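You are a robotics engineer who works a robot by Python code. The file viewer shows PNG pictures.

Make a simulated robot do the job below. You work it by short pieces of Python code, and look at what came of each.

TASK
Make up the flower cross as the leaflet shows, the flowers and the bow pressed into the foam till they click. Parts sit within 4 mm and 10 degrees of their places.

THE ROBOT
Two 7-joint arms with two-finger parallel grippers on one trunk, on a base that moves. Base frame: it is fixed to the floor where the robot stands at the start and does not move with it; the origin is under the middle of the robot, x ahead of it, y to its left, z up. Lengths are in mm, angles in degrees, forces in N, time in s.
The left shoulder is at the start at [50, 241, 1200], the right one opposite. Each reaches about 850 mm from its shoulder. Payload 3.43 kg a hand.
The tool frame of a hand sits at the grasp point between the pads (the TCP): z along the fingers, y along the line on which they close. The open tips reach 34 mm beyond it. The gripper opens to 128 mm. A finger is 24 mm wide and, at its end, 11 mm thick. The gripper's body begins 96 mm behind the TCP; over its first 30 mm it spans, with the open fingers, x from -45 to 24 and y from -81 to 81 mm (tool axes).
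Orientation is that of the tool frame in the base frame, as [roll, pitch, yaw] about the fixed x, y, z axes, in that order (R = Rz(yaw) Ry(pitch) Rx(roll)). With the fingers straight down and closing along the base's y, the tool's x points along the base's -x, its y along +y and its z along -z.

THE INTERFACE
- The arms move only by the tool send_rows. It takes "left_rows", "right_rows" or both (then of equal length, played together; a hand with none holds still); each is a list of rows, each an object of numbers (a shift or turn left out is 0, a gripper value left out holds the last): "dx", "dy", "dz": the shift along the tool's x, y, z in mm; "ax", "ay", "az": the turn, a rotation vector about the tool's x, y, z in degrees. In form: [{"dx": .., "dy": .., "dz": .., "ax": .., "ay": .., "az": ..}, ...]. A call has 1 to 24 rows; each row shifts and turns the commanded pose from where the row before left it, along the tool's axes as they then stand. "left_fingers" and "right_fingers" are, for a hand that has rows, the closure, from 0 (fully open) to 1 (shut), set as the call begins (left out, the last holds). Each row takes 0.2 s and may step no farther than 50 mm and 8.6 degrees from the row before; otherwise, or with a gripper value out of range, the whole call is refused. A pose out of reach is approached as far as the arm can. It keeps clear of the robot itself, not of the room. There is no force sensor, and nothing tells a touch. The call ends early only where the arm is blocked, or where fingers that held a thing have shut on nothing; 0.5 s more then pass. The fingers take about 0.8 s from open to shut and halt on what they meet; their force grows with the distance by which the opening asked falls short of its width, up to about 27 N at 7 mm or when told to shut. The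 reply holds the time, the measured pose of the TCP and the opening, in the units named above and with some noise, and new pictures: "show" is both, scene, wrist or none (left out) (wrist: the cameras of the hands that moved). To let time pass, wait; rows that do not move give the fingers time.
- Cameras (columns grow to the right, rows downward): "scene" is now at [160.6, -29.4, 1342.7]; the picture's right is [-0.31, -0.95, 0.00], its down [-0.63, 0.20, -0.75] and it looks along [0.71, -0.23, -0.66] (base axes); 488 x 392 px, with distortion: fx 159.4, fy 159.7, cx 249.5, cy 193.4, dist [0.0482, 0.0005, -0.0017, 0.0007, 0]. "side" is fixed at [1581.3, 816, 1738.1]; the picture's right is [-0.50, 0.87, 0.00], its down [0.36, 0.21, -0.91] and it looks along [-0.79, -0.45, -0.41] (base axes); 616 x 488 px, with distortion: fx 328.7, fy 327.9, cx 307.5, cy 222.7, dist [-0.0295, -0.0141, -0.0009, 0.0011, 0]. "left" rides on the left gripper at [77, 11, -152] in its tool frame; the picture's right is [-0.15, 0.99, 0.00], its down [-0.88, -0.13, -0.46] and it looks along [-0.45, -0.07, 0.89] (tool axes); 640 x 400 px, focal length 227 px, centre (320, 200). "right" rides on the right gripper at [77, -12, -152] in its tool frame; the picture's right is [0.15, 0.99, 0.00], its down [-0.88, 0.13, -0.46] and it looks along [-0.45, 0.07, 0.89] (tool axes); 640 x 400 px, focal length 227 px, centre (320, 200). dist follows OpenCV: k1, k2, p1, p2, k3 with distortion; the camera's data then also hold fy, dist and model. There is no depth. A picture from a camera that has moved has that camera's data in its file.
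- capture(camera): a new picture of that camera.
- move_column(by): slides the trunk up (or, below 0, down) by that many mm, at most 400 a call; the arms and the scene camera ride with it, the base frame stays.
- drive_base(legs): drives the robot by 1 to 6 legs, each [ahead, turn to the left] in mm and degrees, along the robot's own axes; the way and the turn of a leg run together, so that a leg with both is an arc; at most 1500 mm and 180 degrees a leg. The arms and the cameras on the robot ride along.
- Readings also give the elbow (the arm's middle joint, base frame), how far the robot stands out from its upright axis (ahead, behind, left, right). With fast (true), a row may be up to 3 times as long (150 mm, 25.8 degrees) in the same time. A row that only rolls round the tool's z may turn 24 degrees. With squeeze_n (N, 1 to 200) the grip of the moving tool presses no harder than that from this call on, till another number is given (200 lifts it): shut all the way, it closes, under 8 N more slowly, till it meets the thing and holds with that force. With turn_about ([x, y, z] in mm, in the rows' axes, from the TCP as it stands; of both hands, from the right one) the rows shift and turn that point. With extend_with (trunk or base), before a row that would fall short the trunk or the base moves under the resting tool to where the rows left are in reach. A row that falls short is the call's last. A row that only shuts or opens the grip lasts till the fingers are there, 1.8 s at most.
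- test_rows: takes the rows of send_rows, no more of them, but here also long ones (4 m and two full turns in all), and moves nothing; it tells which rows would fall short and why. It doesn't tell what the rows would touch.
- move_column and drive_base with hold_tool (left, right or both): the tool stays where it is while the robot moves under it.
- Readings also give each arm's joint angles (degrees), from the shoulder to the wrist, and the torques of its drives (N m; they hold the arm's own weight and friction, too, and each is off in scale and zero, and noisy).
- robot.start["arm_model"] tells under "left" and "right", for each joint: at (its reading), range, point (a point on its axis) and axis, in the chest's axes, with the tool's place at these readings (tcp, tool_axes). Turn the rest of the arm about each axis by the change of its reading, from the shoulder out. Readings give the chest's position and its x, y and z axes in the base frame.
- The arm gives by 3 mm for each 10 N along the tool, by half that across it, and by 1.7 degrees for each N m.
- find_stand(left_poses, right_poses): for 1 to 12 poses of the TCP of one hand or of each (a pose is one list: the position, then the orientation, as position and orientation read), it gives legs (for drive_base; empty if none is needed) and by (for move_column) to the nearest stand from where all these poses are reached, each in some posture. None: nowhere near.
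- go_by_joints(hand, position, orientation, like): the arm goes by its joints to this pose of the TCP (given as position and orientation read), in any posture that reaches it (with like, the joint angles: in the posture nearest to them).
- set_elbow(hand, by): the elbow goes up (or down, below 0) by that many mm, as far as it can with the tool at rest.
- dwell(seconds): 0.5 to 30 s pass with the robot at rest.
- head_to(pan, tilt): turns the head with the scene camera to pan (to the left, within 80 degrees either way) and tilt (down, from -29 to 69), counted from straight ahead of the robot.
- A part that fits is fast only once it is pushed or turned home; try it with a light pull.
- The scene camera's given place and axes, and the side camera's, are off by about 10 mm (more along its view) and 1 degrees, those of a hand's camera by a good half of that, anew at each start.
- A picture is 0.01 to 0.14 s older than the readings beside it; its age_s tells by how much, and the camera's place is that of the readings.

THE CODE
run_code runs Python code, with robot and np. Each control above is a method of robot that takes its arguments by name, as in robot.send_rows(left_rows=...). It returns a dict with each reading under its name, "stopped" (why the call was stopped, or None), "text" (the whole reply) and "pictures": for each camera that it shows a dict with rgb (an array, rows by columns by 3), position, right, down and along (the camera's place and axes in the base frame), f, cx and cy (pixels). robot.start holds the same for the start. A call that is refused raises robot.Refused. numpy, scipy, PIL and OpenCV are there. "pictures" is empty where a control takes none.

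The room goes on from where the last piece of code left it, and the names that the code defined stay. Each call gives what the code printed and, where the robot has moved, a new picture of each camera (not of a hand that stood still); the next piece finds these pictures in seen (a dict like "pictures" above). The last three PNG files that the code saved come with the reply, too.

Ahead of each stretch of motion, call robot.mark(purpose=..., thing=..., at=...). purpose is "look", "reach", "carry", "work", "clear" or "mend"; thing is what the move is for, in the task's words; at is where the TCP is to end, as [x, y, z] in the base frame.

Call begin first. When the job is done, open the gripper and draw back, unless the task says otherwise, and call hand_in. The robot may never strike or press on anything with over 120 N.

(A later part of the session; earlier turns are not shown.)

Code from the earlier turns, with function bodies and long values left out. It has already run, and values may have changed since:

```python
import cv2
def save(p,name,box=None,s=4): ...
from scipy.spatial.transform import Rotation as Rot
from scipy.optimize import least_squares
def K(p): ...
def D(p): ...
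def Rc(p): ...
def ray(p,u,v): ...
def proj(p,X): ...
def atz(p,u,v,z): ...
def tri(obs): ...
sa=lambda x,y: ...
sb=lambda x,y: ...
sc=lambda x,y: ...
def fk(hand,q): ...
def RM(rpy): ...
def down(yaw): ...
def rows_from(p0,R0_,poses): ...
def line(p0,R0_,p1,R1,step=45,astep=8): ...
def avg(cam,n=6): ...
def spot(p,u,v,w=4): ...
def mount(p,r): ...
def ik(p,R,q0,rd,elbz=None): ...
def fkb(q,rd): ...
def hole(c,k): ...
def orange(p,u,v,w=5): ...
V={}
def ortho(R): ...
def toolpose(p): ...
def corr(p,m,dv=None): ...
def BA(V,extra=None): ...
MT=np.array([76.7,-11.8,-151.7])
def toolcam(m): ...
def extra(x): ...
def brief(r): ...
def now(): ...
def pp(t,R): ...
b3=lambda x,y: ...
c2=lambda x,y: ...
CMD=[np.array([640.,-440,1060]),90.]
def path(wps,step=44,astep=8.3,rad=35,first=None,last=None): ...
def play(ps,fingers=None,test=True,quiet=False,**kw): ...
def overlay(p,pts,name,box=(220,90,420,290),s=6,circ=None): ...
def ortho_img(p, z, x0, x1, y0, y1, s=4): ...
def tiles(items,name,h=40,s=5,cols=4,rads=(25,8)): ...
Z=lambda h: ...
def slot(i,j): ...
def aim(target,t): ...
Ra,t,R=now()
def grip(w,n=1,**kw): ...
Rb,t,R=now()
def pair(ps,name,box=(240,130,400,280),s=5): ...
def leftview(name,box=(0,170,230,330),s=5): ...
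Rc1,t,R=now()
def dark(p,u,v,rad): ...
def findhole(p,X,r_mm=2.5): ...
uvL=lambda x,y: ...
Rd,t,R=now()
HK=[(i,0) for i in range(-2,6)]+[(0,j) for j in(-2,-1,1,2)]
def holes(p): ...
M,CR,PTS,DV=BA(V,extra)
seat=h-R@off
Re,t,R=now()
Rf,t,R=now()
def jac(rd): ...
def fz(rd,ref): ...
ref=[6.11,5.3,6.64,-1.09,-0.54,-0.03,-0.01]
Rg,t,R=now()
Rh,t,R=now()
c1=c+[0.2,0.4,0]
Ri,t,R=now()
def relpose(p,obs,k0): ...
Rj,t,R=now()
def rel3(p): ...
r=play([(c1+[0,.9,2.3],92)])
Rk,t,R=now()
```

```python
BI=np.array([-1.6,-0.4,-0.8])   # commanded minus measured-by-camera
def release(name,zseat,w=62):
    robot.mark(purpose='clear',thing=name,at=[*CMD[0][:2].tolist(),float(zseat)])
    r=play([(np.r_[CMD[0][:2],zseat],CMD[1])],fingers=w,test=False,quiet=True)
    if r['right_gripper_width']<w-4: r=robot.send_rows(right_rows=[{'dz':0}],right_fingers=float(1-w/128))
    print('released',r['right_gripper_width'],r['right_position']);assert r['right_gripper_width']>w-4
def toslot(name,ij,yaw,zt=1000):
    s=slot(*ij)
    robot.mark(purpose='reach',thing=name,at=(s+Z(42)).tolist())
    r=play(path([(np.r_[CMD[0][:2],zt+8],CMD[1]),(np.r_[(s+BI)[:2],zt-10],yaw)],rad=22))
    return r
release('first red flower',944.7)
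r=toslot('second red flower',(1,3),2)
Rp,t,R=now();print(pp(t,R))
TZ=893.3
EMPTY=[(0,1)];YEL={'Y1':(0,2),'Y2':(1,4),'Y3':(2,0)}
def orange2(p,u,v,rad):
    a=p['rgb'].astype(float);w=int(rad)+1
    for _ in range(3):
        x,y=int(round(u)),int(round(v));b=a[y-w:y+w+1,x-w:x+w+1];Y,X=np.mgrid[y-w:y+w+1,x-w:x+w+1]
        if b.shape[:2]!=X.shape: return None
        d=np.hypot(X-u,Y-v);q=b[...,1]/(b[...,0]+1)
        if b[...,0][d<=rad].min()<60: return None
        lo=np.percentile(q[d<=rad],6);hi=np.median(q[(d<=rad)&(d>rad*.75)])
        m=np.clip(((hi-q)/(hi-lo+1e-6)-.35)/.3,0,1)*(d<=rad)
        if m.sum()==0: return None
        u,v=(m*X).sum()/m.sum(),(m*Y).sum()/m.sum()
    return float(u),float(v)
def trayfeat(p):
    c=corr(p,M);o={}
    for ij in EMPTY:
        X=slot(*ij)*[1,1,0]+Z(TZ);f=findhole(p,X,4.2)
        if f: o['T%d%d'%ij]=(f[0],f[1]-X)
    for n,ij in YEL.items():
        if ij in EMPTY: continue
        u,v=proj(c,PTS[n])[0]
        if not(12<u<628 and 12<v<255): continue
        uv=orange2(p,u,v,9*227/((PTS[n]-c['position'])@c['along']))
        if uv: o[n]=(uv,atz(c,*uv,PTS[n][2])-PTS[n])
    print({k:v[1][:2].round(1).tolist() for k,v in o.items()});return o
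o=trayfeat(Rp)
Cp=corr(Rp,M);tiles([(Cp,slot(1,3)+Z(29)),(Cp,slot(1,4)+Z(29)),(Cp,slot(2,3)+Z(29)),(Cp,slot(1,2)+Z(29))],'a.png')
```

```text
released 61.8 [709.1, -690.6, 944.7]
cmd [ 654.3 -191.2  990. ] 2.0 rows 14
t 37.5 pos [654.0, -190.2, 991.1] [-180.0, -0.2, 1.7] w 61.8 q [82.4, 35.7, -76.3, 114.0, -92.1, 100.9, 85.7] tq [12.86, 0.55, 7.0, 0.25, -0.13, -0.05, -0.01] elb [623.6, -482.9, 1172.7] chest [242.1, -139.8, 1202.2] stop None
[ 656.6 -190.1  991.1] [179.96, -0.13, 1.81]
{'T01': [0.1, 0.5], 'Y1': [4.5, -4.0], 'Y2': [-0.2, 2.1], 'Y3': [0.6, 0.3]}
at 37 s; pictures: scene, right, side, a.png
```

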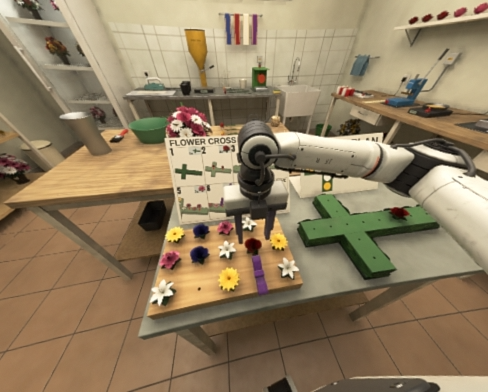

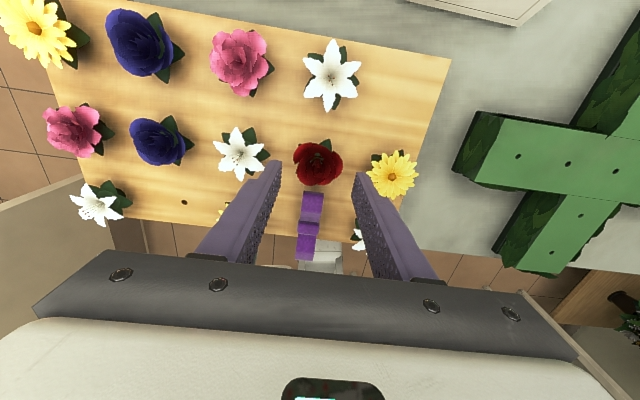

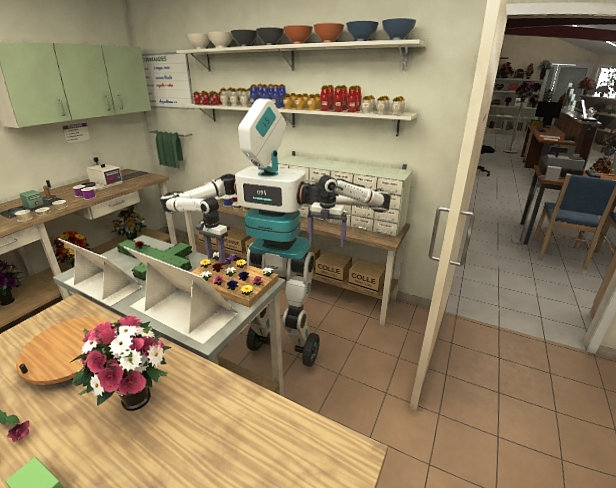

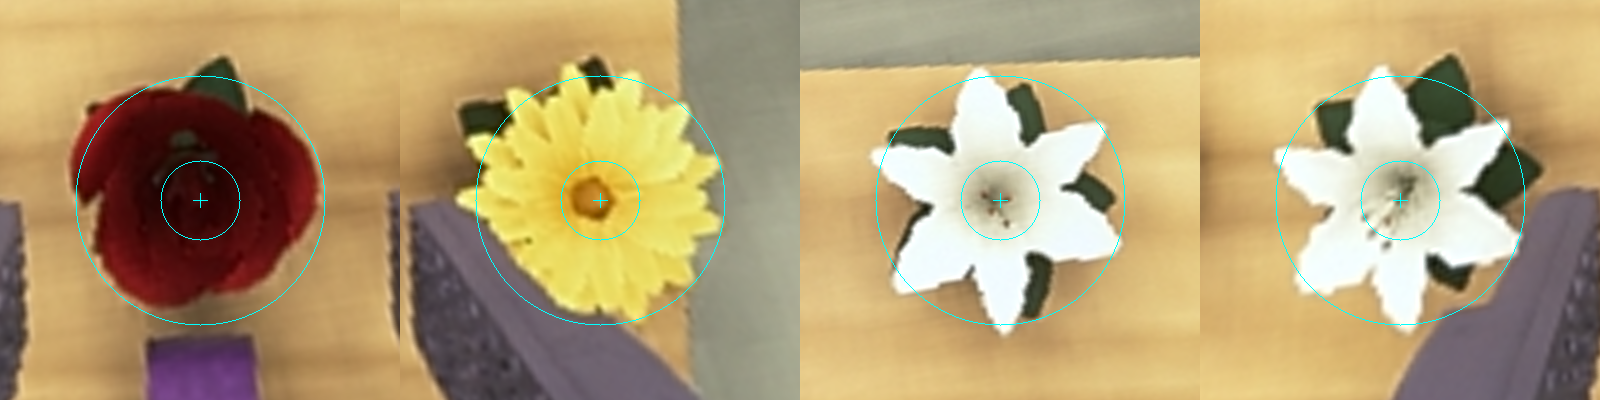

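```python
def tslot(g,ij):
    a=np.radians(g[3]);ex=np.array([np.cos(a),np.sin(a),0]);ef=np.array([np.sin(a),-np.cos(a),0])
    return np.array(g[:3])+g[4]*(ij[0]-1)*ex+g[5]*(ij[1]-2)*ef
def BA2(V,verbose=True):
    vs=list(V);o=7+5+6+3+2
    x0=np.r_[M,CR,[653,-115,893.3,2,77.7,76],[.5,-.5,29],[770,-295.5],np.zeros(6*len(vs))]
    def pt(x,k):
        if not isinstance(k,str): return hole(x[7:12],k)
        if k=='TFR': return np.r_[x[21:23],x[14]]
        if k[0]=='Y': return tslot(x[12:18],YEL[k])+x[18:21]
        return tslot(x[12:18],(int(k[1]),int(k[2])))
    def f(x):
        e=[*(x[:3]/5),*(x[3:6]/.6),x[6]/.2,x[18]/1.,x[19]/1.]
        for i,n in enumerate(vs):
            dv=x[o+6*i:o+6*i+6];q=corr(V[n][0],x[:7],dv);s=2 if n=='R0' else 1
            e+=[*(dv[:3]/.8/s),*(dv[3:]/.1/s)];ks=list(V[n][1])
            sg=np.array([[.4 if isinstance(k,str) and k[0]=='Y' or k=='TFR' else .15] for k in ks])
            e+=list(((proj(q,[pt(x,k) for k in ks])-np.array([V[n][1][k] for k in ks]))/sg).ravel())
        return np.r_[e,extra(x)]
    s=least_squares(f,x0,loss='soft_l1',f_scale=2);sd=np.sqrt(np.diag(np.linalg.inv(s.jac.T@s.jac)));x=s.x
    print('chi2',round(2*s.cost,1),'dof',len(s.fun)-len(x))
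    for n,a,b in(('mount',0,7),('cross',7,12),('tray',12,18),('yoff',18,21)): print(n,x[a:b].round(2),sd[a:b].round(2))
    dvs={n:x[o+6*i:o+6*i+6] for i,n in enumerate(vs)}
    if verbose:
        for n in dvs: print(n,dvs[n].round(2))
    return x[:7],x[7:12],x[12:18],{k:pt(x,k) for k in('Y1','Y2','Y3','TFR')},dvs
V['c1']=(Rc1,{'T01':(317.46,151.75),'Y3':orange2(Rc1,489,106,9)})
V['p2']=(Rp,{'T01':o['T01'][0],'Y2':o['Y2'][0],'Y3':o['Y3'][0],(-2,0):dark(Rp,517,157,6),(-1,0):dark(Rp,568,164,6),(0,0):dark(Rp,616,171,7),(0,-1):dark(Rp,581,215,6),(0,-2):dark(Rp,552,252,5)})
print(V['p2'][1])
for n,p in dict(e1=Re,k1=Rk).items():
    c_=corr(p,M);obs={}
    for k,rad in (((1,0),8),((2,0),7),((4,0),5.5),((5,0),4.5)):
        u,v=proj(c_,hole(CR,k))[0];o_=dark(p,u,max(v,9.6),rad)
        if o_: obs[k]=o_
    V[n]=(p,obs)
M,CR,TG,PTS,DV=BA2(V)
slot=lambda i,j:tslot(TG,(i,j));TZ=TG[2]
print(slot(1,3),slot(0,1))
```

```text
{'T01': (183.91726752397233, 201.85378725934734), 'Y2': (391.19279324789875, 176.32139055780675), 'Y3': (34.13710303332598, 27.73001375155346), (-2, 0): (517.6896199297349, 155.88367933567554), (-1, 0): (567.5178391453336, 163.5213666599476), (0, 0): (615.2702422324809, 170.8079775921987), (0, -1): (580.2982300884956, 215.2199115044248), (0, -2): (551.2006317267197, 252.16916237716424)}
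chi2 30.9 dof 102
mount [-4.33  1.86  6.87 -0.28 -0.26 -0.18  0.03] [0.46 0.31 0.66 0.07 0.08 0.08 0.17]
cross [ 702.25 -516.42  901.53    1.99   58.07] [0.41 0.43 0.77 0.08 0.09]
tray [ 653.09 -114.36  892.12    2.03   78.06   75.96] [0.69 0.59 0.94 0.11 0.29 0.19]
yoff [ 0.12 -0.18 30.02] [0.54 0.37 0.58]
R0 [-0.6  -0.28 -0.04 -0.01  0.08 -0.06]
R2 [ 0.53 -0.11 -0.07  0.01 -0.05  0.03]
R3 [ 0.27 -0.26 -0.83  0.    0.02 -0.04]
R4 [-1.32  0.36 -0.12  0.01  0.09  0.06]
R5 [-0.46  0.55 -0.17  0.03  0.03  0.02]
d1 [-0.32  0.49  0.51  0.02  0.02 -0.06]
c1 [ 0.32  0.04  0.76 -0.01 -0.04  0.02]
p2 [ 0.12 -0.54  0.2  -0.06  0.02 -0.01]
e1 [ 0.66  0.14 -0.65  0.03 -0.03  0.  ]
k1 [ 0.11 -0.59  0.33 -0.04 -0.01 -0.03]
[ 655.77610487 -190.27743955  892.1214284 ] [572.38286528 -41.20791675 892.1214284 ]
at 37 s; pictures: none, as the robot has not moved
```

```python
FILLED=[(3,0)]
def blob(c,X,r_mm):
    """centre of a dark hole near X, found in a top-down resampling"""
    h=12;s=4;im=ortho_img(c,X[2],X[0]-h,X[0]+h,X[1]-h,X[1]+h,s)[:2*h*s,:2*h*s,1].astype(float)
    I,J=np.mgrid[:im.shape[0],:im.shape[1]];a=b=h*s
    sm=cv2.GaussianBlur(im,(0,0),1.3*s)-cv2.GaussianBlur(im,(0,0),3.5*s);sm[np.hypot(I-a,J-b)>4.5*s]=0
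    a,b=np.unravel_index(sm.argmin(),sm.shape)
    for _ in range(4):
        d=np.hypot(I-a,J-b)/s;ring=im[(d>r_mm+1.2)&(d<=r_mm+2)];bg=np.median(ring)
        m=np.clip(bg*.8-im,0,bg*.4)*(d<=r_mm+1.4)
        if m.sum()/(bg*.4)/s/s<5: return None
        a,b=(m*I).sum()/m.sum(),(m*J).sum()/m.sum()
    if bg<60 or ring.min()<.7*bg or ring.max()>1.3*bg: return None
    return np.array([X[0]+h-a/s,X[1]+h-b/s,X[2]])
def fix(p,only=None):
    c=corr(p,M);F=[]
    cand=[('T%d%d'%ij,slot(*ij),3.2) for ij in EMPTY]+[(k,hole(CR,k),2.6) for k in HK if k not in FILLED]
    if only=='cross': cand=cand[len(EMPTY):]
    for n,X,rr in cand:
        u,v=proj(c,X)[0]
        if not(10<u<630 and 10<v<262+(u-250)*.09-4) or (X-c['position'])@c['along']<30: continue
        Y=blob(c,X,rr)
        if Y is not None: F.append((n,X,proj(c,Y)[0],.15))
    for n,ij in YEL.items():
        if ij in EMPTY or only=='cross': continue
        u,v=proj(c,PTS[n])[0];dep=(PTS[n]-c['position'])@c['along']
        if not(14<u<626 and 14<v<250) or dep<30: continue
        uv=orange2(p,u,v,9*227/dep)
        if uv and np.linalg.norm(atz(c,*uv,PTS[n][2])-PTS[n])<3.5: F.append((n,PTS[n],np.array(uv),.5))
    print('feat',{n:(atz(c,*uv,X[2])-X)[:2].round(1).tolist() for n,X,uv,_ in F})
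    def f(dv):
        q=corr(p,M,dv);return np.r_[dv[:3]/.8,dv[3:]/.08,np.ravel([(proj(q,X)[0]-uv)/sg for n,X,uv,sg in F])]
    dv=least_squares(f,np.zeros(6),loss='soft_l1',f_scale=2).x
    t,R=toolpose(p);c0=t+R@MT;R=Rot.from_rotvec(dv[3:],degrees=True).as_matrix()@R;t=c0+dv[:3]-R@MT
    p['obs']={n:tuple(uv) for n,X,uv,_ in F};p['dv']=dv
    print('  tool',pp(t,R),'cmd-true',(CMD[0]-t).round(1));return t,R
J={}
def pick(name,ij,hz=43):
    p=now()[0];t,R=fix(p);s=slot(*ij);g=s-R@[0,0,hz]
    assert np.linalg.norm((g-t)[:2])<5
    r=play(path([(aim(g,t),CMD[1])]),quiet=True)
    pa=now()[0]
    r=grip(0,squeeze_n=27);p=now()[0];EMPTY.append(ij);t,R=fix(p)
    off=R.T@(s-t);print('in hand',off.round(2));J.update(name=name,off=off,open=pa,grip=p,w=r['right_gripper_width'],ij=ij)
def carry(k,yaw,hv=126):
    h=hole(CR,k);J['k']=k
    robot.mark(purpose='carry',thing=J['name'],at=(h+Z(J['off'][2])).tolist())
    a=CMD[0].copy();b=h+BI+Z(hv)
    r=play(path([(np.r_[a[:2],1024],CMD[1]),(b,yaw)],rad=20,first=16))
    J['ref']=r['right_joint torques'];J['hover']=now()[0]
    J['t'],J['R']=fix(J['hover'],'cross')
    assert abs(r['right_gripper_width']-J['w'])<1.5
BI=np.array([-1.4,-0.6,-0.8])
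pick('second red flower',(1,3))
assert 44<J['w']<49
carry((0,0),2)
pair([J['grip'],J['hover']],'a.png')
```

```text
feat {'T01': [-0.1, 0.7], (-2, 0): [0.0, 1.4], (-1, 0): [-0.0, 1.2], (0, 0): [-0.0, 1.6], (0, -2): [0.5, 1.7], (0, -1): [0.4, 1.7], 'Y1': [-0.4, -2.9], 'Y2': [0.1, 1.0], 'Y3': [-0.1, 0.9]}
  tool [ 656.7 -190.7  991.4] [179.88, -0.11, 1.8] cmd-true [-2.4 -0.5 -1.4]
t 39.6 pos [653.6, -189.4, 932.8] [-179.9, -0.2, 1.8] w 49.1 q [76.4, 36.5, -80.4, 114.2, -99.6, 95.6, 84.5] tq [12.98, 0.38, 6.73, 0.81, -0.02, 0.04, 0.03] elb [611.6, -490.4, 1143.3] chest [242.2, -139.8, 1202.2] stop None
feat {'T01': [0.2, 0.3], (-2, 0): [-0.3, 1.6], (0, -2): [0.5, 3.0], 'Y2': [0.2, 0.7]}
  tool [ 655.7 -191.5  933.4] [-179.95, -0.16, 1.95] cmd-true [-2.3  0.8  0.3]
in hand [ 0.04 -1.2  41.3 ]
Traceback (most recent call last):
  File "code32", line 56, in <module>
    assert 44<J['w']<49
           ^^^^^^^^^^^^
AssertionError
at 40 s; pictures: scene, right, side
```

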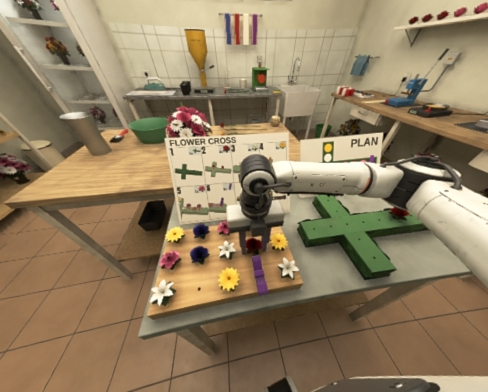

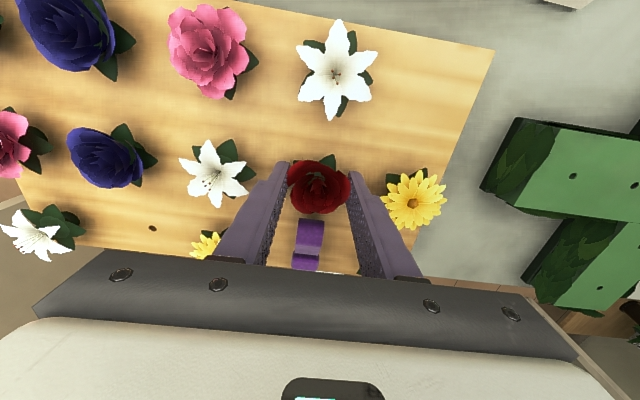

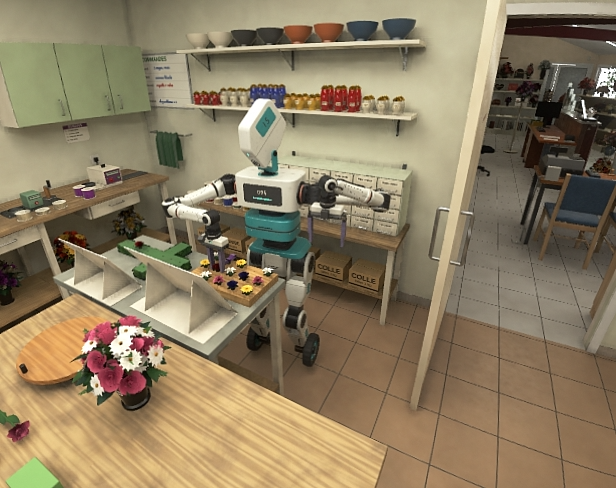

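```python
pair([J['open'],J['grip']],'a.png',box=(270,140,370,230),s=8)
fix(J['open'])
def shift(pa,pb,rad=22,ctr=(319,186)):
    m=np.zeros((400,640),np.uint8);cv2.circle(m,ctr,rad,255,-1)
    g=lambda p:np.log(p['rgb'].astype('f').sum(2)+30)
    x0,y0=ctr[0]-50,ctr[1]-50;W=np.eye(2,3,dtype='f')
    try: cc,W=cv2.findTransformECC(g(pa)[y0:y0+100,x0:x0+100].copy(),g(pb)[y0:y0+100,x0:x0+100].copy(),W,cv2.MOTION_EUCLIDEAN,(3,100,1e-6),m[y0:y0+100,x0:x0+100].copy(),3)
    except cv2.error: return None
    return (W@[50,50,1]-50).round(2).tolist(),round(float(np.degrees(W[1,0])),2),round(cc,3)
print(shift(J['open'],J['grip']),shift(Ra,Rb),shift(Rb,Rc1),shift(Rd,Rk))
```

```text
feat {'T01': [0.1, 0.1], (-2, 0): [-0.4, 1.6], (0, -2): [0.4, 3.1], 'Y2': [0.2, 0.7]}
  tool [ 655.8 -191.3  933.6] [-179.99, -0.14, 1.92] cmd-true [-2.5  0.5  0.1]
([0.61, 0.6], 2.56, 0.94) ([0.27, -0.2], -0.97, 0.895) ([-0.31, -0.23], -0.51, 0.956) ([0.12, -0.56], -1.85, 0.964)
at 40 s; pictures: a.png
```

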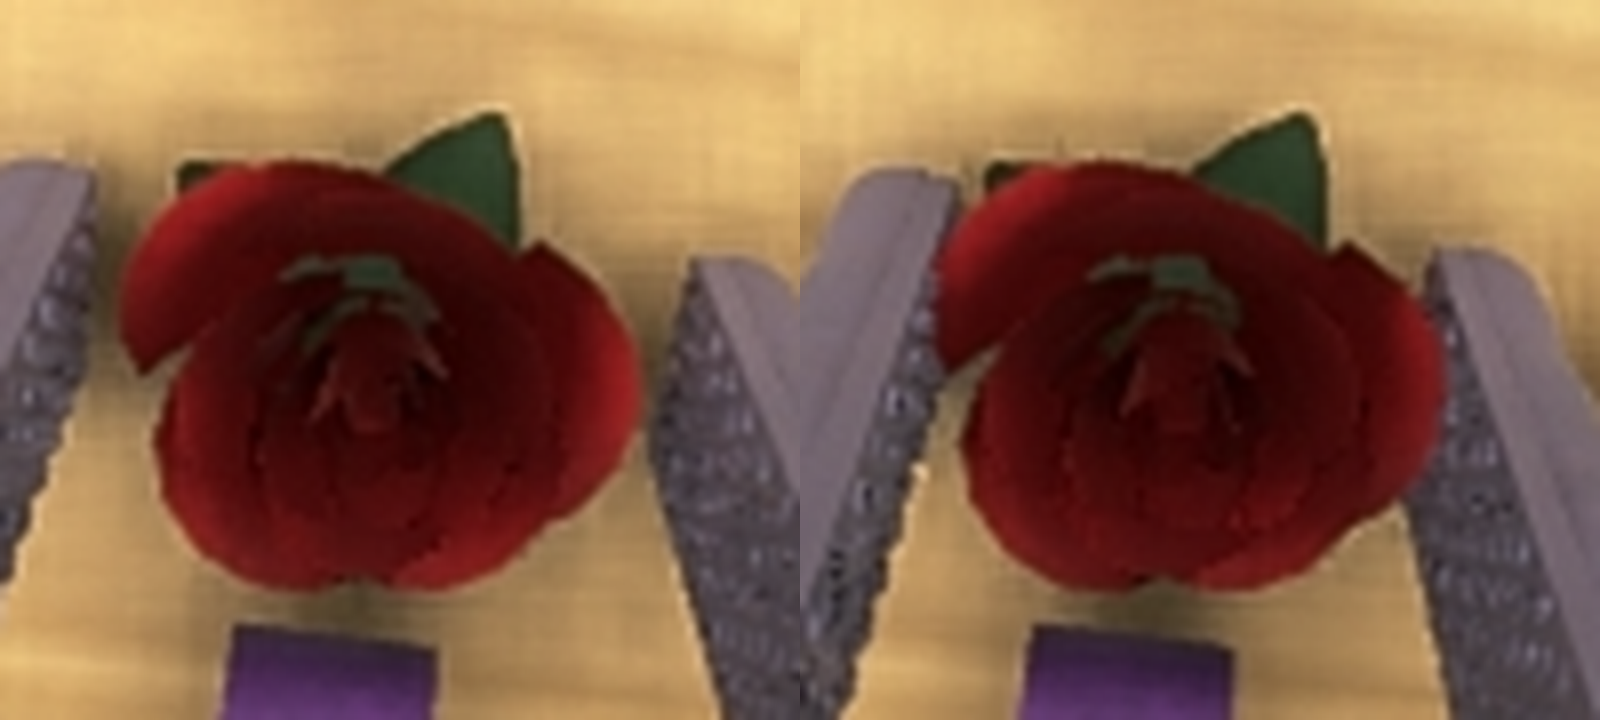

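```python
J['off'][1]=-0.3
carry((0,0),2)
pair([J['grip'],J['hover']],'a.png')
```

```text
cmd [ 700.9 -517.  1026.7] 2.0 rows 12
t 42.5 pos [702.6, -516.6, 1027.2] [-180.0, 0.0, 2.0] w 49.1 q [83.1, 83.1, -70.9, 105.5, -87.5, 102.0, 30.7] tq [8.6, 1.0, 6.92, -0.04, -0.09, 0.09, 0.06] elb [443.6, -655.8, 1199.0] chest [243.3, -138.4, 1199.7] stop None
feat {(-2, 0): [-0.0, 0.1], (-1, 0): [-0.3, -0.1], (0, 0): [-0.5, -0.2], (1, 0): [-0.6, -0.3], (2, 0): [-0.6, -0.5], (4, 0): [-0.7, -0.9], (5, 0): [-0.8, -1.1], (0, -2): [-0.8, -0.0], (0, 1): [-0.3, -0.4], (0, 2): [-0.1, -0.4]}
  tool [ 704.1 -517.8 1026.9] [179.94, -0.05, 2.05] cmd-true [-3.3  0.8 -0.1]
at 42 s; pictures: scene, right, side, a.png
```

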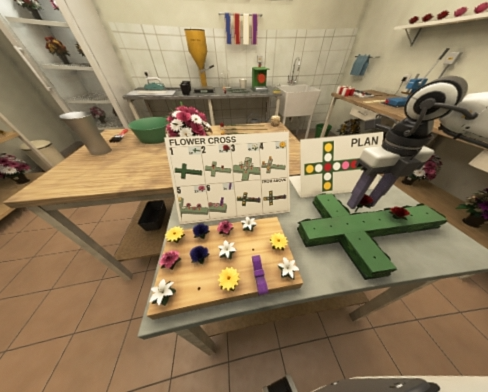

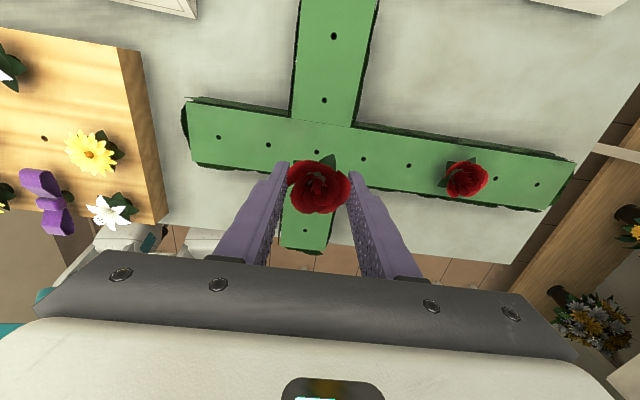

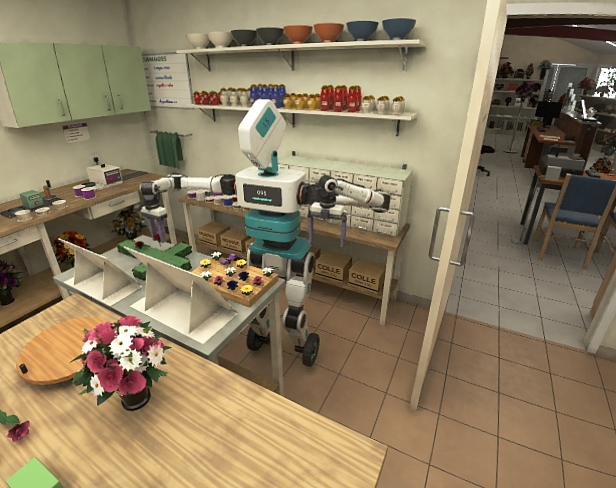

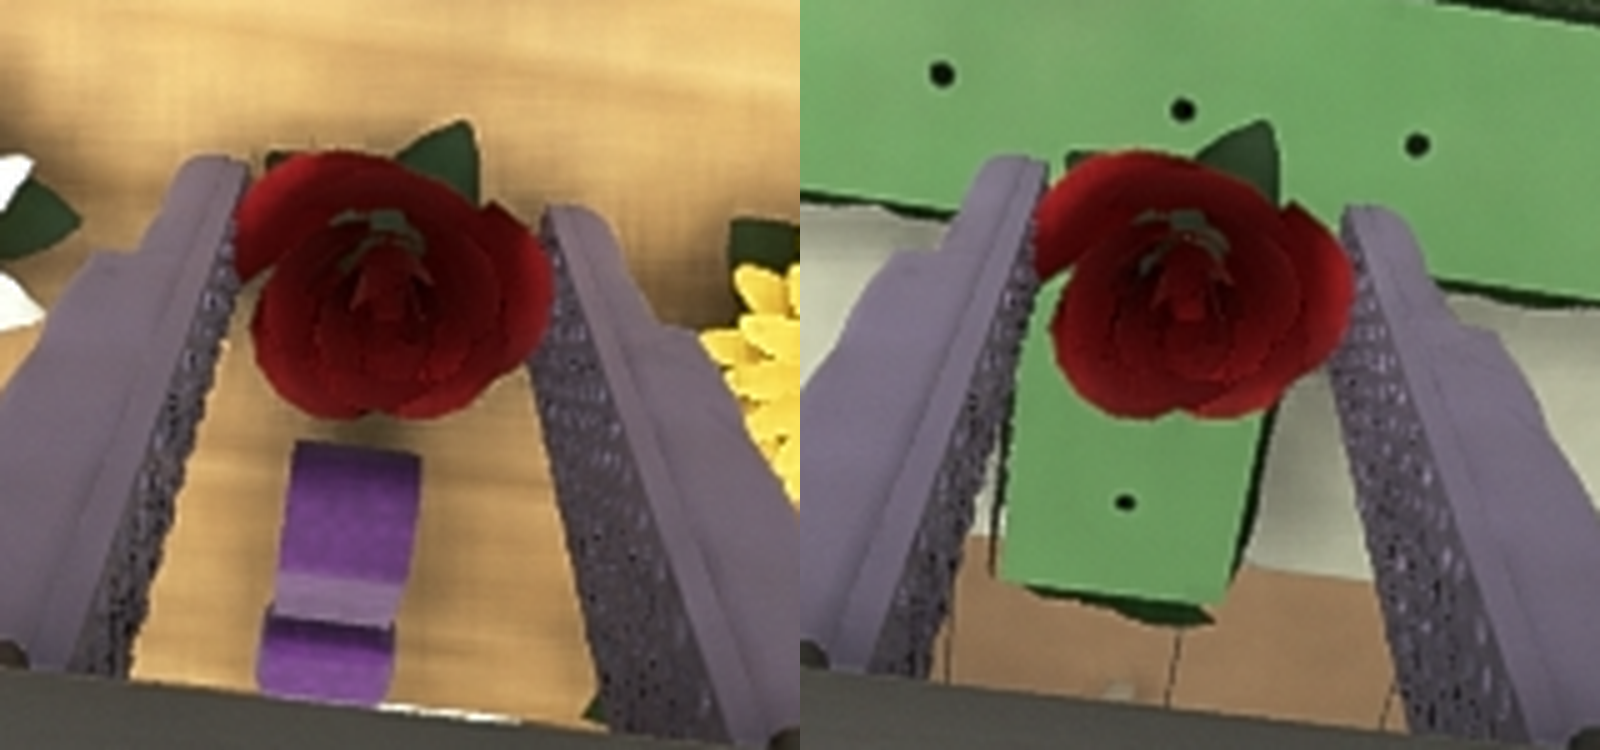

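```python
def mouth():
    h=hole(CR,J['k']);seat=h-J['R']@J['off'];assert np.linalg.norm((seat-J['t'])[:2])<5
    r=play(path([(aim(seat+Z(29),J['t']),CMD[1])]));J['ref']=r['right_joint torques'];J['zerr']=r['right_position'][2]-CMD[0][2]
    J['mouth']=now()[0];J['t'],J['R']=fix(J['mouth'],'cross')
    print('err at mouth',(J['t']+J['R']@J['off']-h).round(1))
def press(over=11):
    h=hole(CR,J['k']);seat=h-J['R']@J['off'];c=aim(seat,J['t']);J['c']=c;y=CMD[1]
    assert np.linalg.norm((seat-J['t'])[:2])<5
    robot.mark(purpose='work',thing='press the '+J['name']+' into the foam till it clicks',at=seat.tolist())
    top=CMD[0][2]-c[2]
    zs=[z for z in (64,44,32) if z<top-8]+[25,17,9,3,-2,-7,-over]
    r=play([(c+Z(z),y) for z in zs]);J['zs']=r['right_position'][2]
    print('F',fz(r,J['ref']),'z reading - expected',round(J['zs']-c[2],1))
    J['press']=now()[0];t,R=fix(J['press'],'cross');J['rel']=R.T@(h-t);print('hole in tool',J['rel'].round(2),'expected',J['off'].round(2))
def flow(pa,pb):
    g=lambda p:cv2.cvtColor(p['rgb'],cv2.COLOR_RGB2GRAY)
    m=np.zeros((400,640),np.uint8);m[8:245,8:632]=255
    cv2.fillPoly(m,[np.array([[265,140],[375,150],[460,290],[170,270]])],0)
    a=cv2.goodFeaturesToTrack(g(pa),80,.03,8,mask=m);b,ok,_=cv2.calcOpticalFlowPyrLK(g(pa),g(pb),a,None,winSize=(13,13))
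    d=np.linalg.norm((b-a)[ok.ravel()==1].reshape(-1,2),axis=1);return np.percentile(d,[50,85]).round(2)
def pull(up=2.0):
    c=J['c'];y=CMD[1];z=J['zs'];h=hole(CR,J['k'])
    robot.mark(purpose='work',thing='light pull on the '+J['name'],at=[float(h[0]),float(h[1]),z+up])
    r=play([(np.r_[c[:2],z+d],y) for d in (-5,-1.5,0.5,up)],test=False)
    J['pull']=now()[0];t,R=fix(J['pull'],'cross')
    print('PULL F',fz(r,J['ref']),'rise',round(r['right_position'][2]-z,1),'hole in tool',(R.T@(h-t)).round(2),'flow',flow(J['press'],J['pull']))
V['h2']=(J['hover'],J['hover']['obs'])
mouth();press()
print(flow(Rg,Rh),flow(Ri,Rk))
pair([J['hover'],J['press']],'a.png')
```

```text
cmd [ 698.9 -515.9  971.7] 2.0 rows 3
t 43.5 pos [700.8, -515.2, 970.3] [179.9, 0.0, 2.0] w 49.1 q [76.7, 84.4, -74.4, 107.2, -90.6, 92.7, 30.8] tq [7.95, 2.88, 7.0, 0.21, -0.06, -0.03, 0.02] elb [436.6, -662.7, 1192.4] chest [243.3, -138.6, 1199.8] stop None
feat {(-2, 0): [-0.9, 0.5], (-1, 0): [-1.0, 0.4], (1, 0): [-0.9, -0.1], (2, 0): [-0.8, -0.5], (5, 0): [-0.6, -1.1], (0, -2): [-1.4, -0.1], (0, 1): [-0.7, 0.2], (0, 2): [-0.4, 0.2]}
  tool [ 702.5 -516.2  971. ] [179.86, 0.03, 2.04] cmd-true [-3.6  0.3  0.6]
err at mouth [ 0.2  0.4 28.2]
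cmd [ 698.7 -516.3  932.5] 2.0 rows 7
t 45.0 pos [699.4, -515.1, 943.4] [-179.9, -0.5, 1.9] w 49.1 q [73.1, 84.6, -76.1, 107.0, -92.4, 87.3, 30.5] tq [-0.01, 0.48, 0.17, 0.51, 0.15, -0.37, 0.11] elb [436.5, -660.6, 1191.7] chest [241.9, -137.8, 1199.0] stop None
F 23.1 z reading - expected -0.1
feat {(-2, 0): [-0.4, 0.7], (-1, 0): [-0.5, 0.6], (1, 0): [-0.4, 0.4], (2, 0): [-0.3, 0.3], (5, 0): [-0.0, 0.5], (0, -1): [-0.5, 0.4], (0, 1): [-0.2, 0.5]}
  tool [ 702.1 -516.4  942.7] [-179.91, -0.48, 2.0] cmd-true [ -3.4   0.1 -10.3]
hole in tool [-0.18  0.1  41.19] expected [ 0.04 -0.3  41.3 ]
[2.17 7.08] [0.82 1.36]
at 45 s; pictures: scene, right, side, a.png
```

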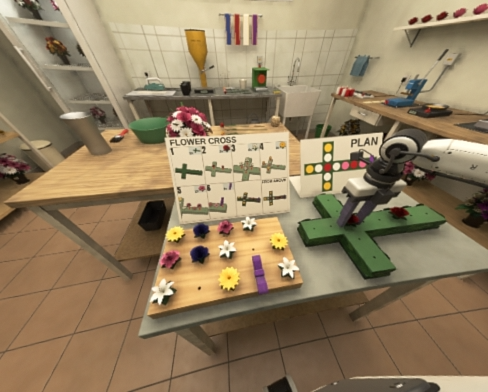

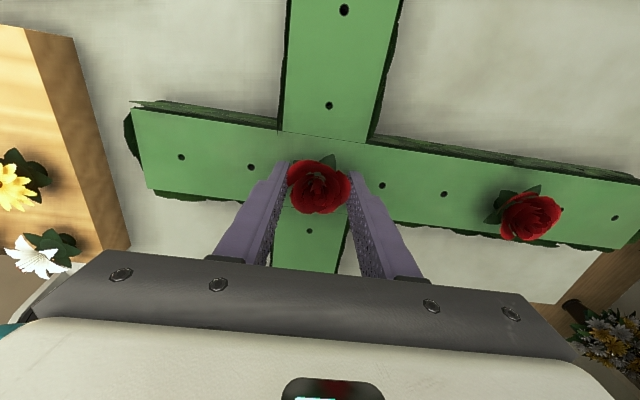

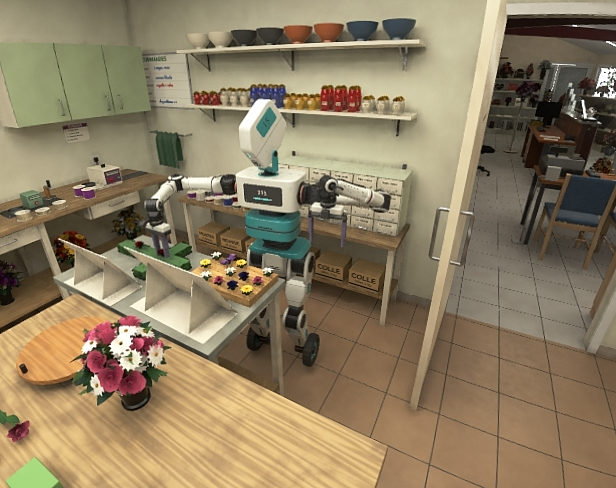

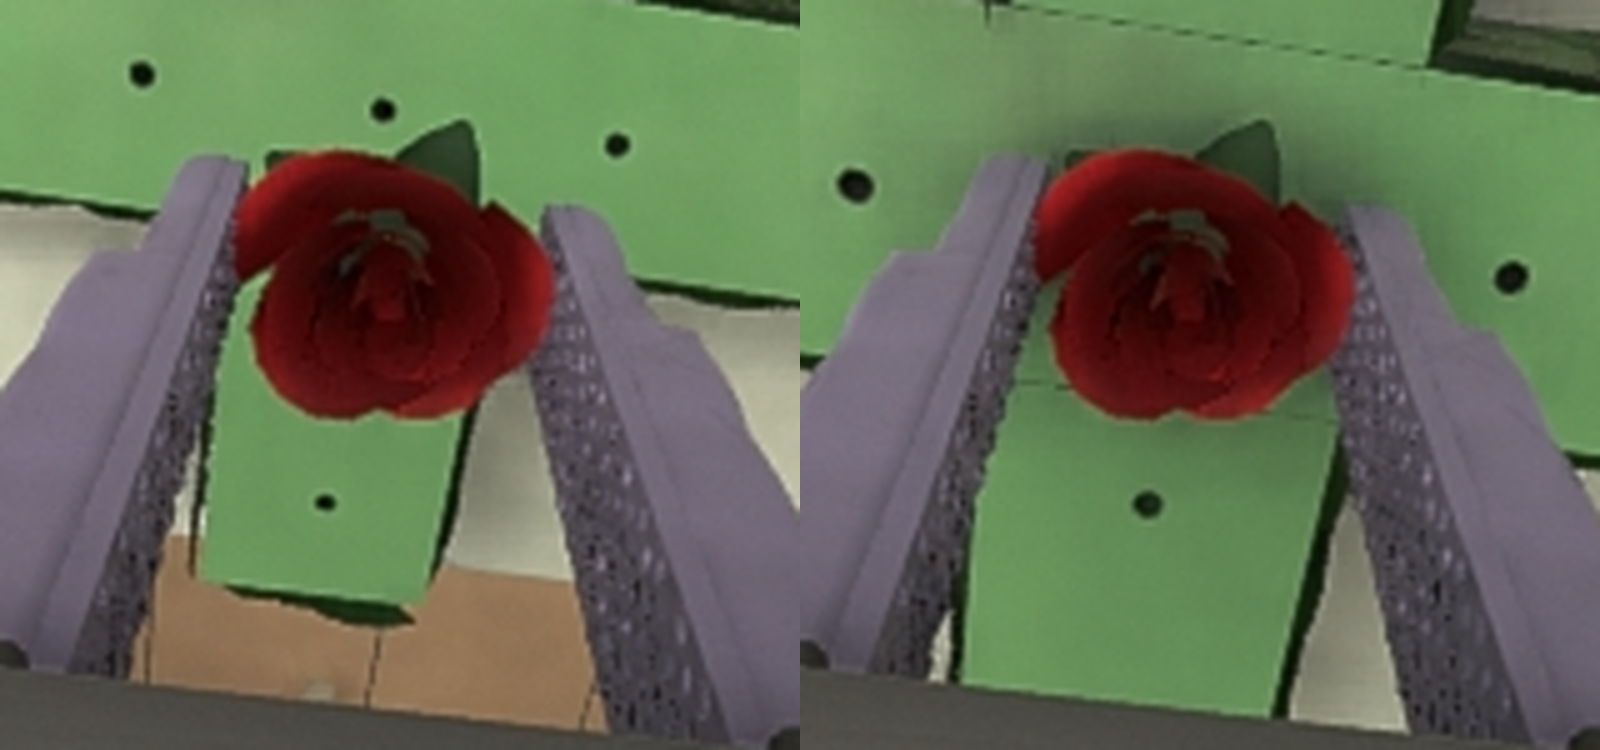

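```python
pull(1.6)
```

```text
cmd [ 698.7 -516.3  945. ] 2.0 rows 4
t 45.9 pos [699.4, -515.1, 943.4] [-179.8, -0.4, 1.9] w 49.1 q [73.2, 84.9, -75.8, 107.5, -92.2, 87.6, 30.6] tq [8.21, 4.82, 7.59, 0.29, 0.07, 1.34, 0.01] elb [435.5, -660.7, 1191.6] chest [244.5, -138.9, 1199.4] stop None
feat {(-2, 0): [-0.5, 0.7], (-1, 0): [-0.5, 0.6], (1, 0): [-0.4, 0.4], (2, 0): [-0.2, 0.2], (5, 0): [-0.0, 0.6], (0, -1): [-0.3, 0.5], (0, 1): [-0.2, 0.5]}
  tool [ 702.2 -516.5  942.8] [-179.86, -0.35, 2.04] cmd-true [-3.6  0.2  2.2]
PULL F -1.8 rise 0.0 hole in tool [-0.24  0.07 41.27] flow [0.49 0.94]
at 46 s; pictures: scene, side
```

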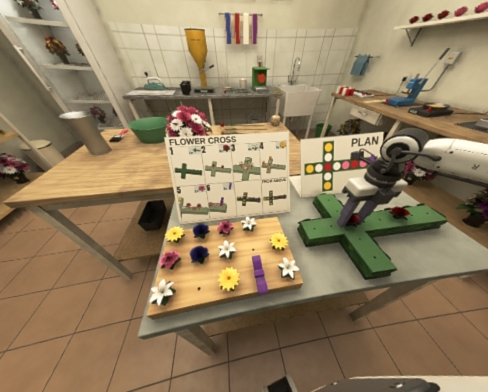

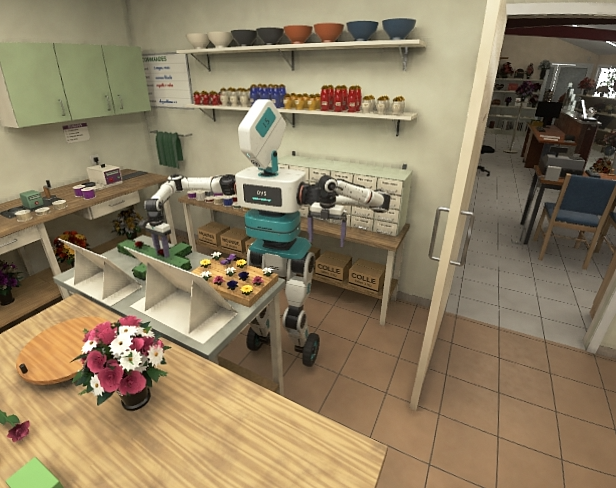

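```python
def more(d=0.7):
    h=hole(CR,J['k']);r=play([(CMD[0]+Z(d),CMD[1])],test=False)
    J['pull']=now()[0];t,R=fix(J['pull'],'cross');F=fz(r,J['ref'])
    print('PULL F',F,'rise',round(r['right_position'][2]-J['zs'],1),'hole in tool',(R.T@(h-t)).round(2),'flow',flow(J['press'],J['pull']));return F
more(0.8)
```

```text
cmd [ 698.7 -516.3  945.8] 2.0 rows 1
t 46.2 pos [699.4, -515.2, 943.4] [-179.8, -0.4, 2.0] w 49.1 q [73.2, 84.8, -75.8, 107.5, -92.2, 87.6, 30.6] tq [9.19, 4.49, 8.07, 0.06, 0.12, 1.51, 0.02] elb [435.5, -660.7, 1191.6] chest [244.7, -138.9, 1199.5] stop None
feat {(-2, 0): [-0.9, 0.3], (-1, 0): [-1.0, 0.1], (1, 0): [-1.0, -0.2], (2, 0): [-0.9, -0.4], (5, 0): [-0.9, -0.7], (0, -1): [-1.0, 0.0], (0, 1): [-0.7, -0.0]}
  tool [ 702.3 -516.4  942.7] [-179.88, -0.25, 2.05] cmd-true [-3.6  0.1  3.1]
PULL F -4.0 rise 0.0 hole in tool [-0.19  0.08 41.22] flow [0.43 0.69]
at 46 s; pictures: scene, side
```

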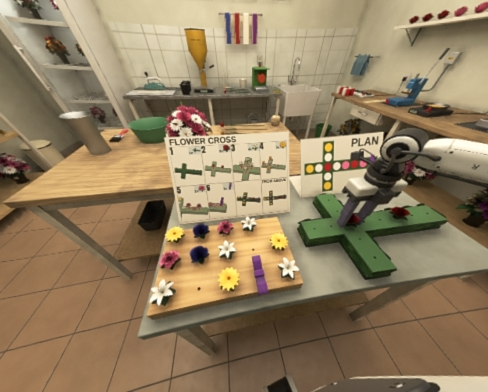

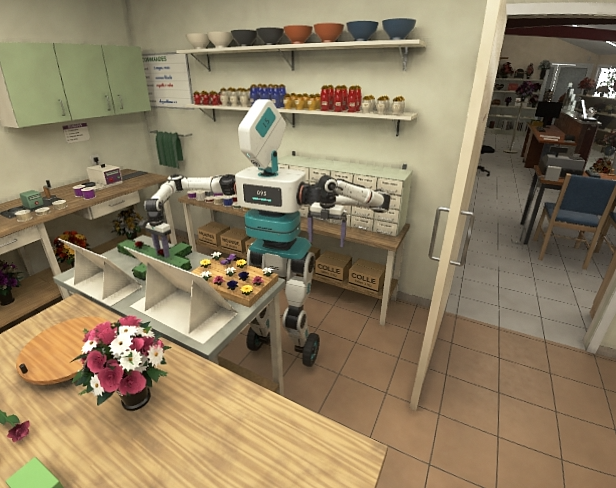

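```python
more(0.8)
```

```text
cmd [ 698.7 -516.3  946.6] 2.0 rows 1
t 46.6 pos [699.9, -514.7, 945.6] [180.0, -0.2, 1.9] w 49.1 q [73.4, 84.8, -75.6, 107.6, -92.2, 88.2, 30.8] tq [8.1, 3.22, 6.83, 0.45, 0.15, 0.91, 0.07] elb [437.2, -660.7, 1188.3] chest [244.4, -138.9, 1199.7] stop None
feat {(-2, 0): [-2.4, 0.6], (-1, 0): [-2.4, 0.1], (1, 0): [-2.3, -0.9], (2, 0): [-2.1, -1.3], (5, 0): [-2.0, -2.1], (0, -1): [-2.5, -0.5], (0, 1): [-1.8, -0.2]}
  tool [ 701.7 -516.8  945.8] [179.96, -0.23, 1.98] cmd-true [-3.   0.5  0.8]
PULL F -0.1 rise 2.2 hole in tool [ 0.41 -0.37 44.28] flow [3.03 4.29]
at 47 s; pictures: scene, side
```

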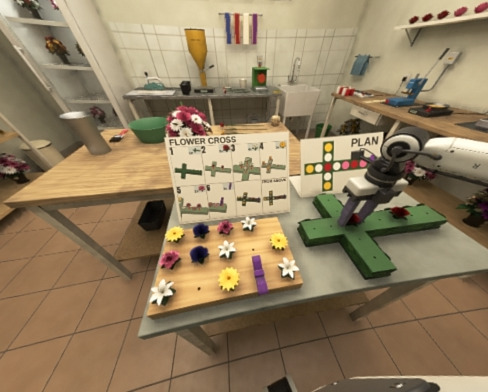

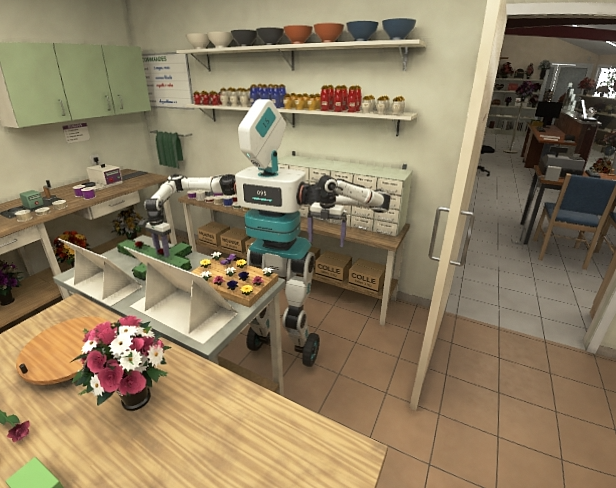

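```python
c=J['c'];print(c)
robot.mark(purpose='work',thing='lift the second red flower clear and press it home again',at=(hole(CR,(0,0))+Z(41)).tolist())
r=play([(c+Z(z),2) for z in (16,30,20,10,3,-2,-7)]);J['zs']=r['right_position'][2];print('F',fz(r,J['ref']))
J['press']=now()[0];t,R=fix(J['press'],'cross');J['rel']=R.T@(hole(CR,(0,0))-t);print(J['rel'])
def pull(up=1.3):
    c=J['c'];y=CMD[1];h=hole(CR,J['k']);z=(J['zs']+c[2]+J['rel'][2]-J['off'][2])/2;J['z0']=z
    robot.mark(purpose='work',thing='light pull on the '+J['name'],at=[float(h[0]),float(h[1]),float(z+up)])
    r=play([(np.r_[c[:2],z+d],y) for d in (-2.5,0.3,up,up)],test=False)
    J['pull']=now()[0];t,R=fix(J['pull'],'cross');rel=R.T@(h-t);J['rise']=(rel[2]-J['rel'][2],r['right_position'][2]-J['zs']);J['F']=fz(r,J['ref'])
    print('PULL F',J['F'],'rise',np.round(J['rise'],2),'hole in tool',rel.round(2),'flow',flow(J['press'],J['pull']))
assert abs(J['rel'][2]-41.2)<.5
pull()
```

```text
[ 698.67458704 -516.28533075  943.46517871]
cmd [ 698.7 -516.3  936.5] 2.0 rows 7
t 48.2 pos [699.9, -515.2, 943.9] [-179.8, -0.4, 1.9] w 49.1 q [72.2, 84.7, -75.0, 107.1, -92.4, 87.4, 30.5] tq [1.95, 2.49, 1.94, -0.1, -0.16, 0.24, 0.06] elb [436.0, -660.8, 1188.2] chest [242.0, -138.4, 1199.0] stop None
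F 16.9
feat {(-2, 0): [-0.9, -0.4], (-1, 0): [-0.9, -0.5], (1, 0): [-0.9, -0.8], (2, 0): [-0.7, -1.0], (5, 0): [-0.5, -0.9], (0, -1): [-1.0, -0.7], (0, 1): [-0.6, -0.6]}
  tool [ 702.1 -516.4  942.7] [-179.89, -0.45, 2.03] cmd-true [-3.4  0.1 -6.2]
[-0.17708268  0.08737095 41.18436167]
cmd [ 698.7 -516.3  944.9] 2.0 rows 4
t 49.1 pos [700.0, -515.2, 944.0] [-179.9, -0.3, 2.0] w 49.1 q [72.2, 84.8, -74.8, 107.4, -92.3, 87.8, 30.6] tq [7.96, 5.04, 7.41, 0.29, 0.03, 1.03, 0.02] elb [434.7, -659.3, 1188.6] chest [244.4, -139.0, 1199.1] stop None
feat {(-2, 0): [-1.4, 0.2], (-1, 0): [-1.5, -0.1], (1, 0): [-1.4, -0.6], (2, 0): [-1.3, -0.9], (5, 0): [-1.1, -1.2], (0, -1): [-1.5, -0.3], (0, 1): [-1.0, -0.3]}
  tool [ 702.2 -516.4  942.8] [-179.88, -0.24, 2.05] cmd-true [-3.6  0.2  2.1]
PULL F -1.3 rise [0.07 0.1 ] hole in tool [-0.17  0.07 41.26] flow [0.23 0.42]
at 49 s; pictures: scene, side
```

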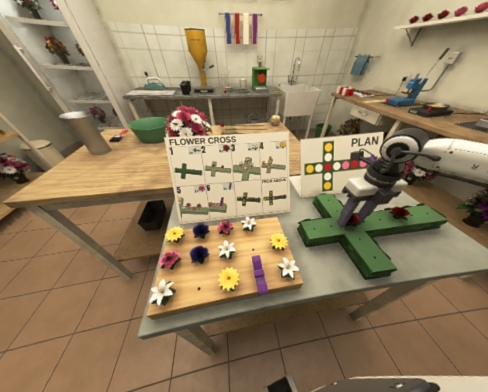

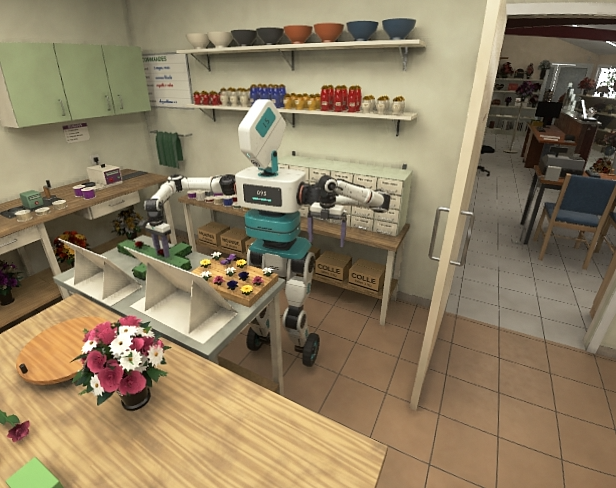

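```python
release('second red flower',J['z0']);FILLED.append((0,0))
h=hole(CR,(3,0));B2=np.array([-3.2,0.3,0.5])
robot.mark(purpose='mend',thing='recheck that the first red flower holds',at=(h+Z(42)).tolist())
r=play(path([(np.r_[CMD[0][:2],992],2),(h+B2+Z(85),2)],rad=15))
p=now()[0];t,R=fix(p,'cross')
g=h-R@[0,0,42];print((g-t).round(1))
Cp=corr(p,M,p['dv']);tiles([(Cp,h+Z(29)),(corr(Rp,M,DV['p2']),slot(1,3)+Z(29))],'a.png',s=8)
```

```text
released 61.5 [697.7, -517.7, 943.0]
cmd [ 705.1 -690.2  987. ] 2.0 rows 7
t 51.7 pos [704.1, -689.7, 988.4] [-179.9, -0.1, 2.1] w 61.5 q [72.7, 91.0, -68.7, 80.7, -90.3, 93.9, -2.1] tq [6.41, 3.99, 7.01, 0.12, -0.09, -0.07, 0.06] elb [402.3, -670.1, 1202.6] chest [243.0, -139.2, 1198.7] stop None
feat {(-2, 0): [-0.4, 1.1], (-1, 0): [-0.6, 1.1], (1, 0): [-0.7, 0.7], (2, 0): [-0.6, 0.4], (4, 0): [-0.6, 0.1], (5, 0): [-0.6, 0.0], (0, -2): [-0.9, 0.8], (0, -1): [-0.6, 0.6], (0, 1): [-0.4, 0.9]}
  tool [ 706.  -691.2  987.2] [-179.93, -0.05, 2.1] cmd-true [-0.9  0.9 -0.2]
[  2.3   0.6 -43.7]
at 52 s; pictures: scene, right, side, a.png
```

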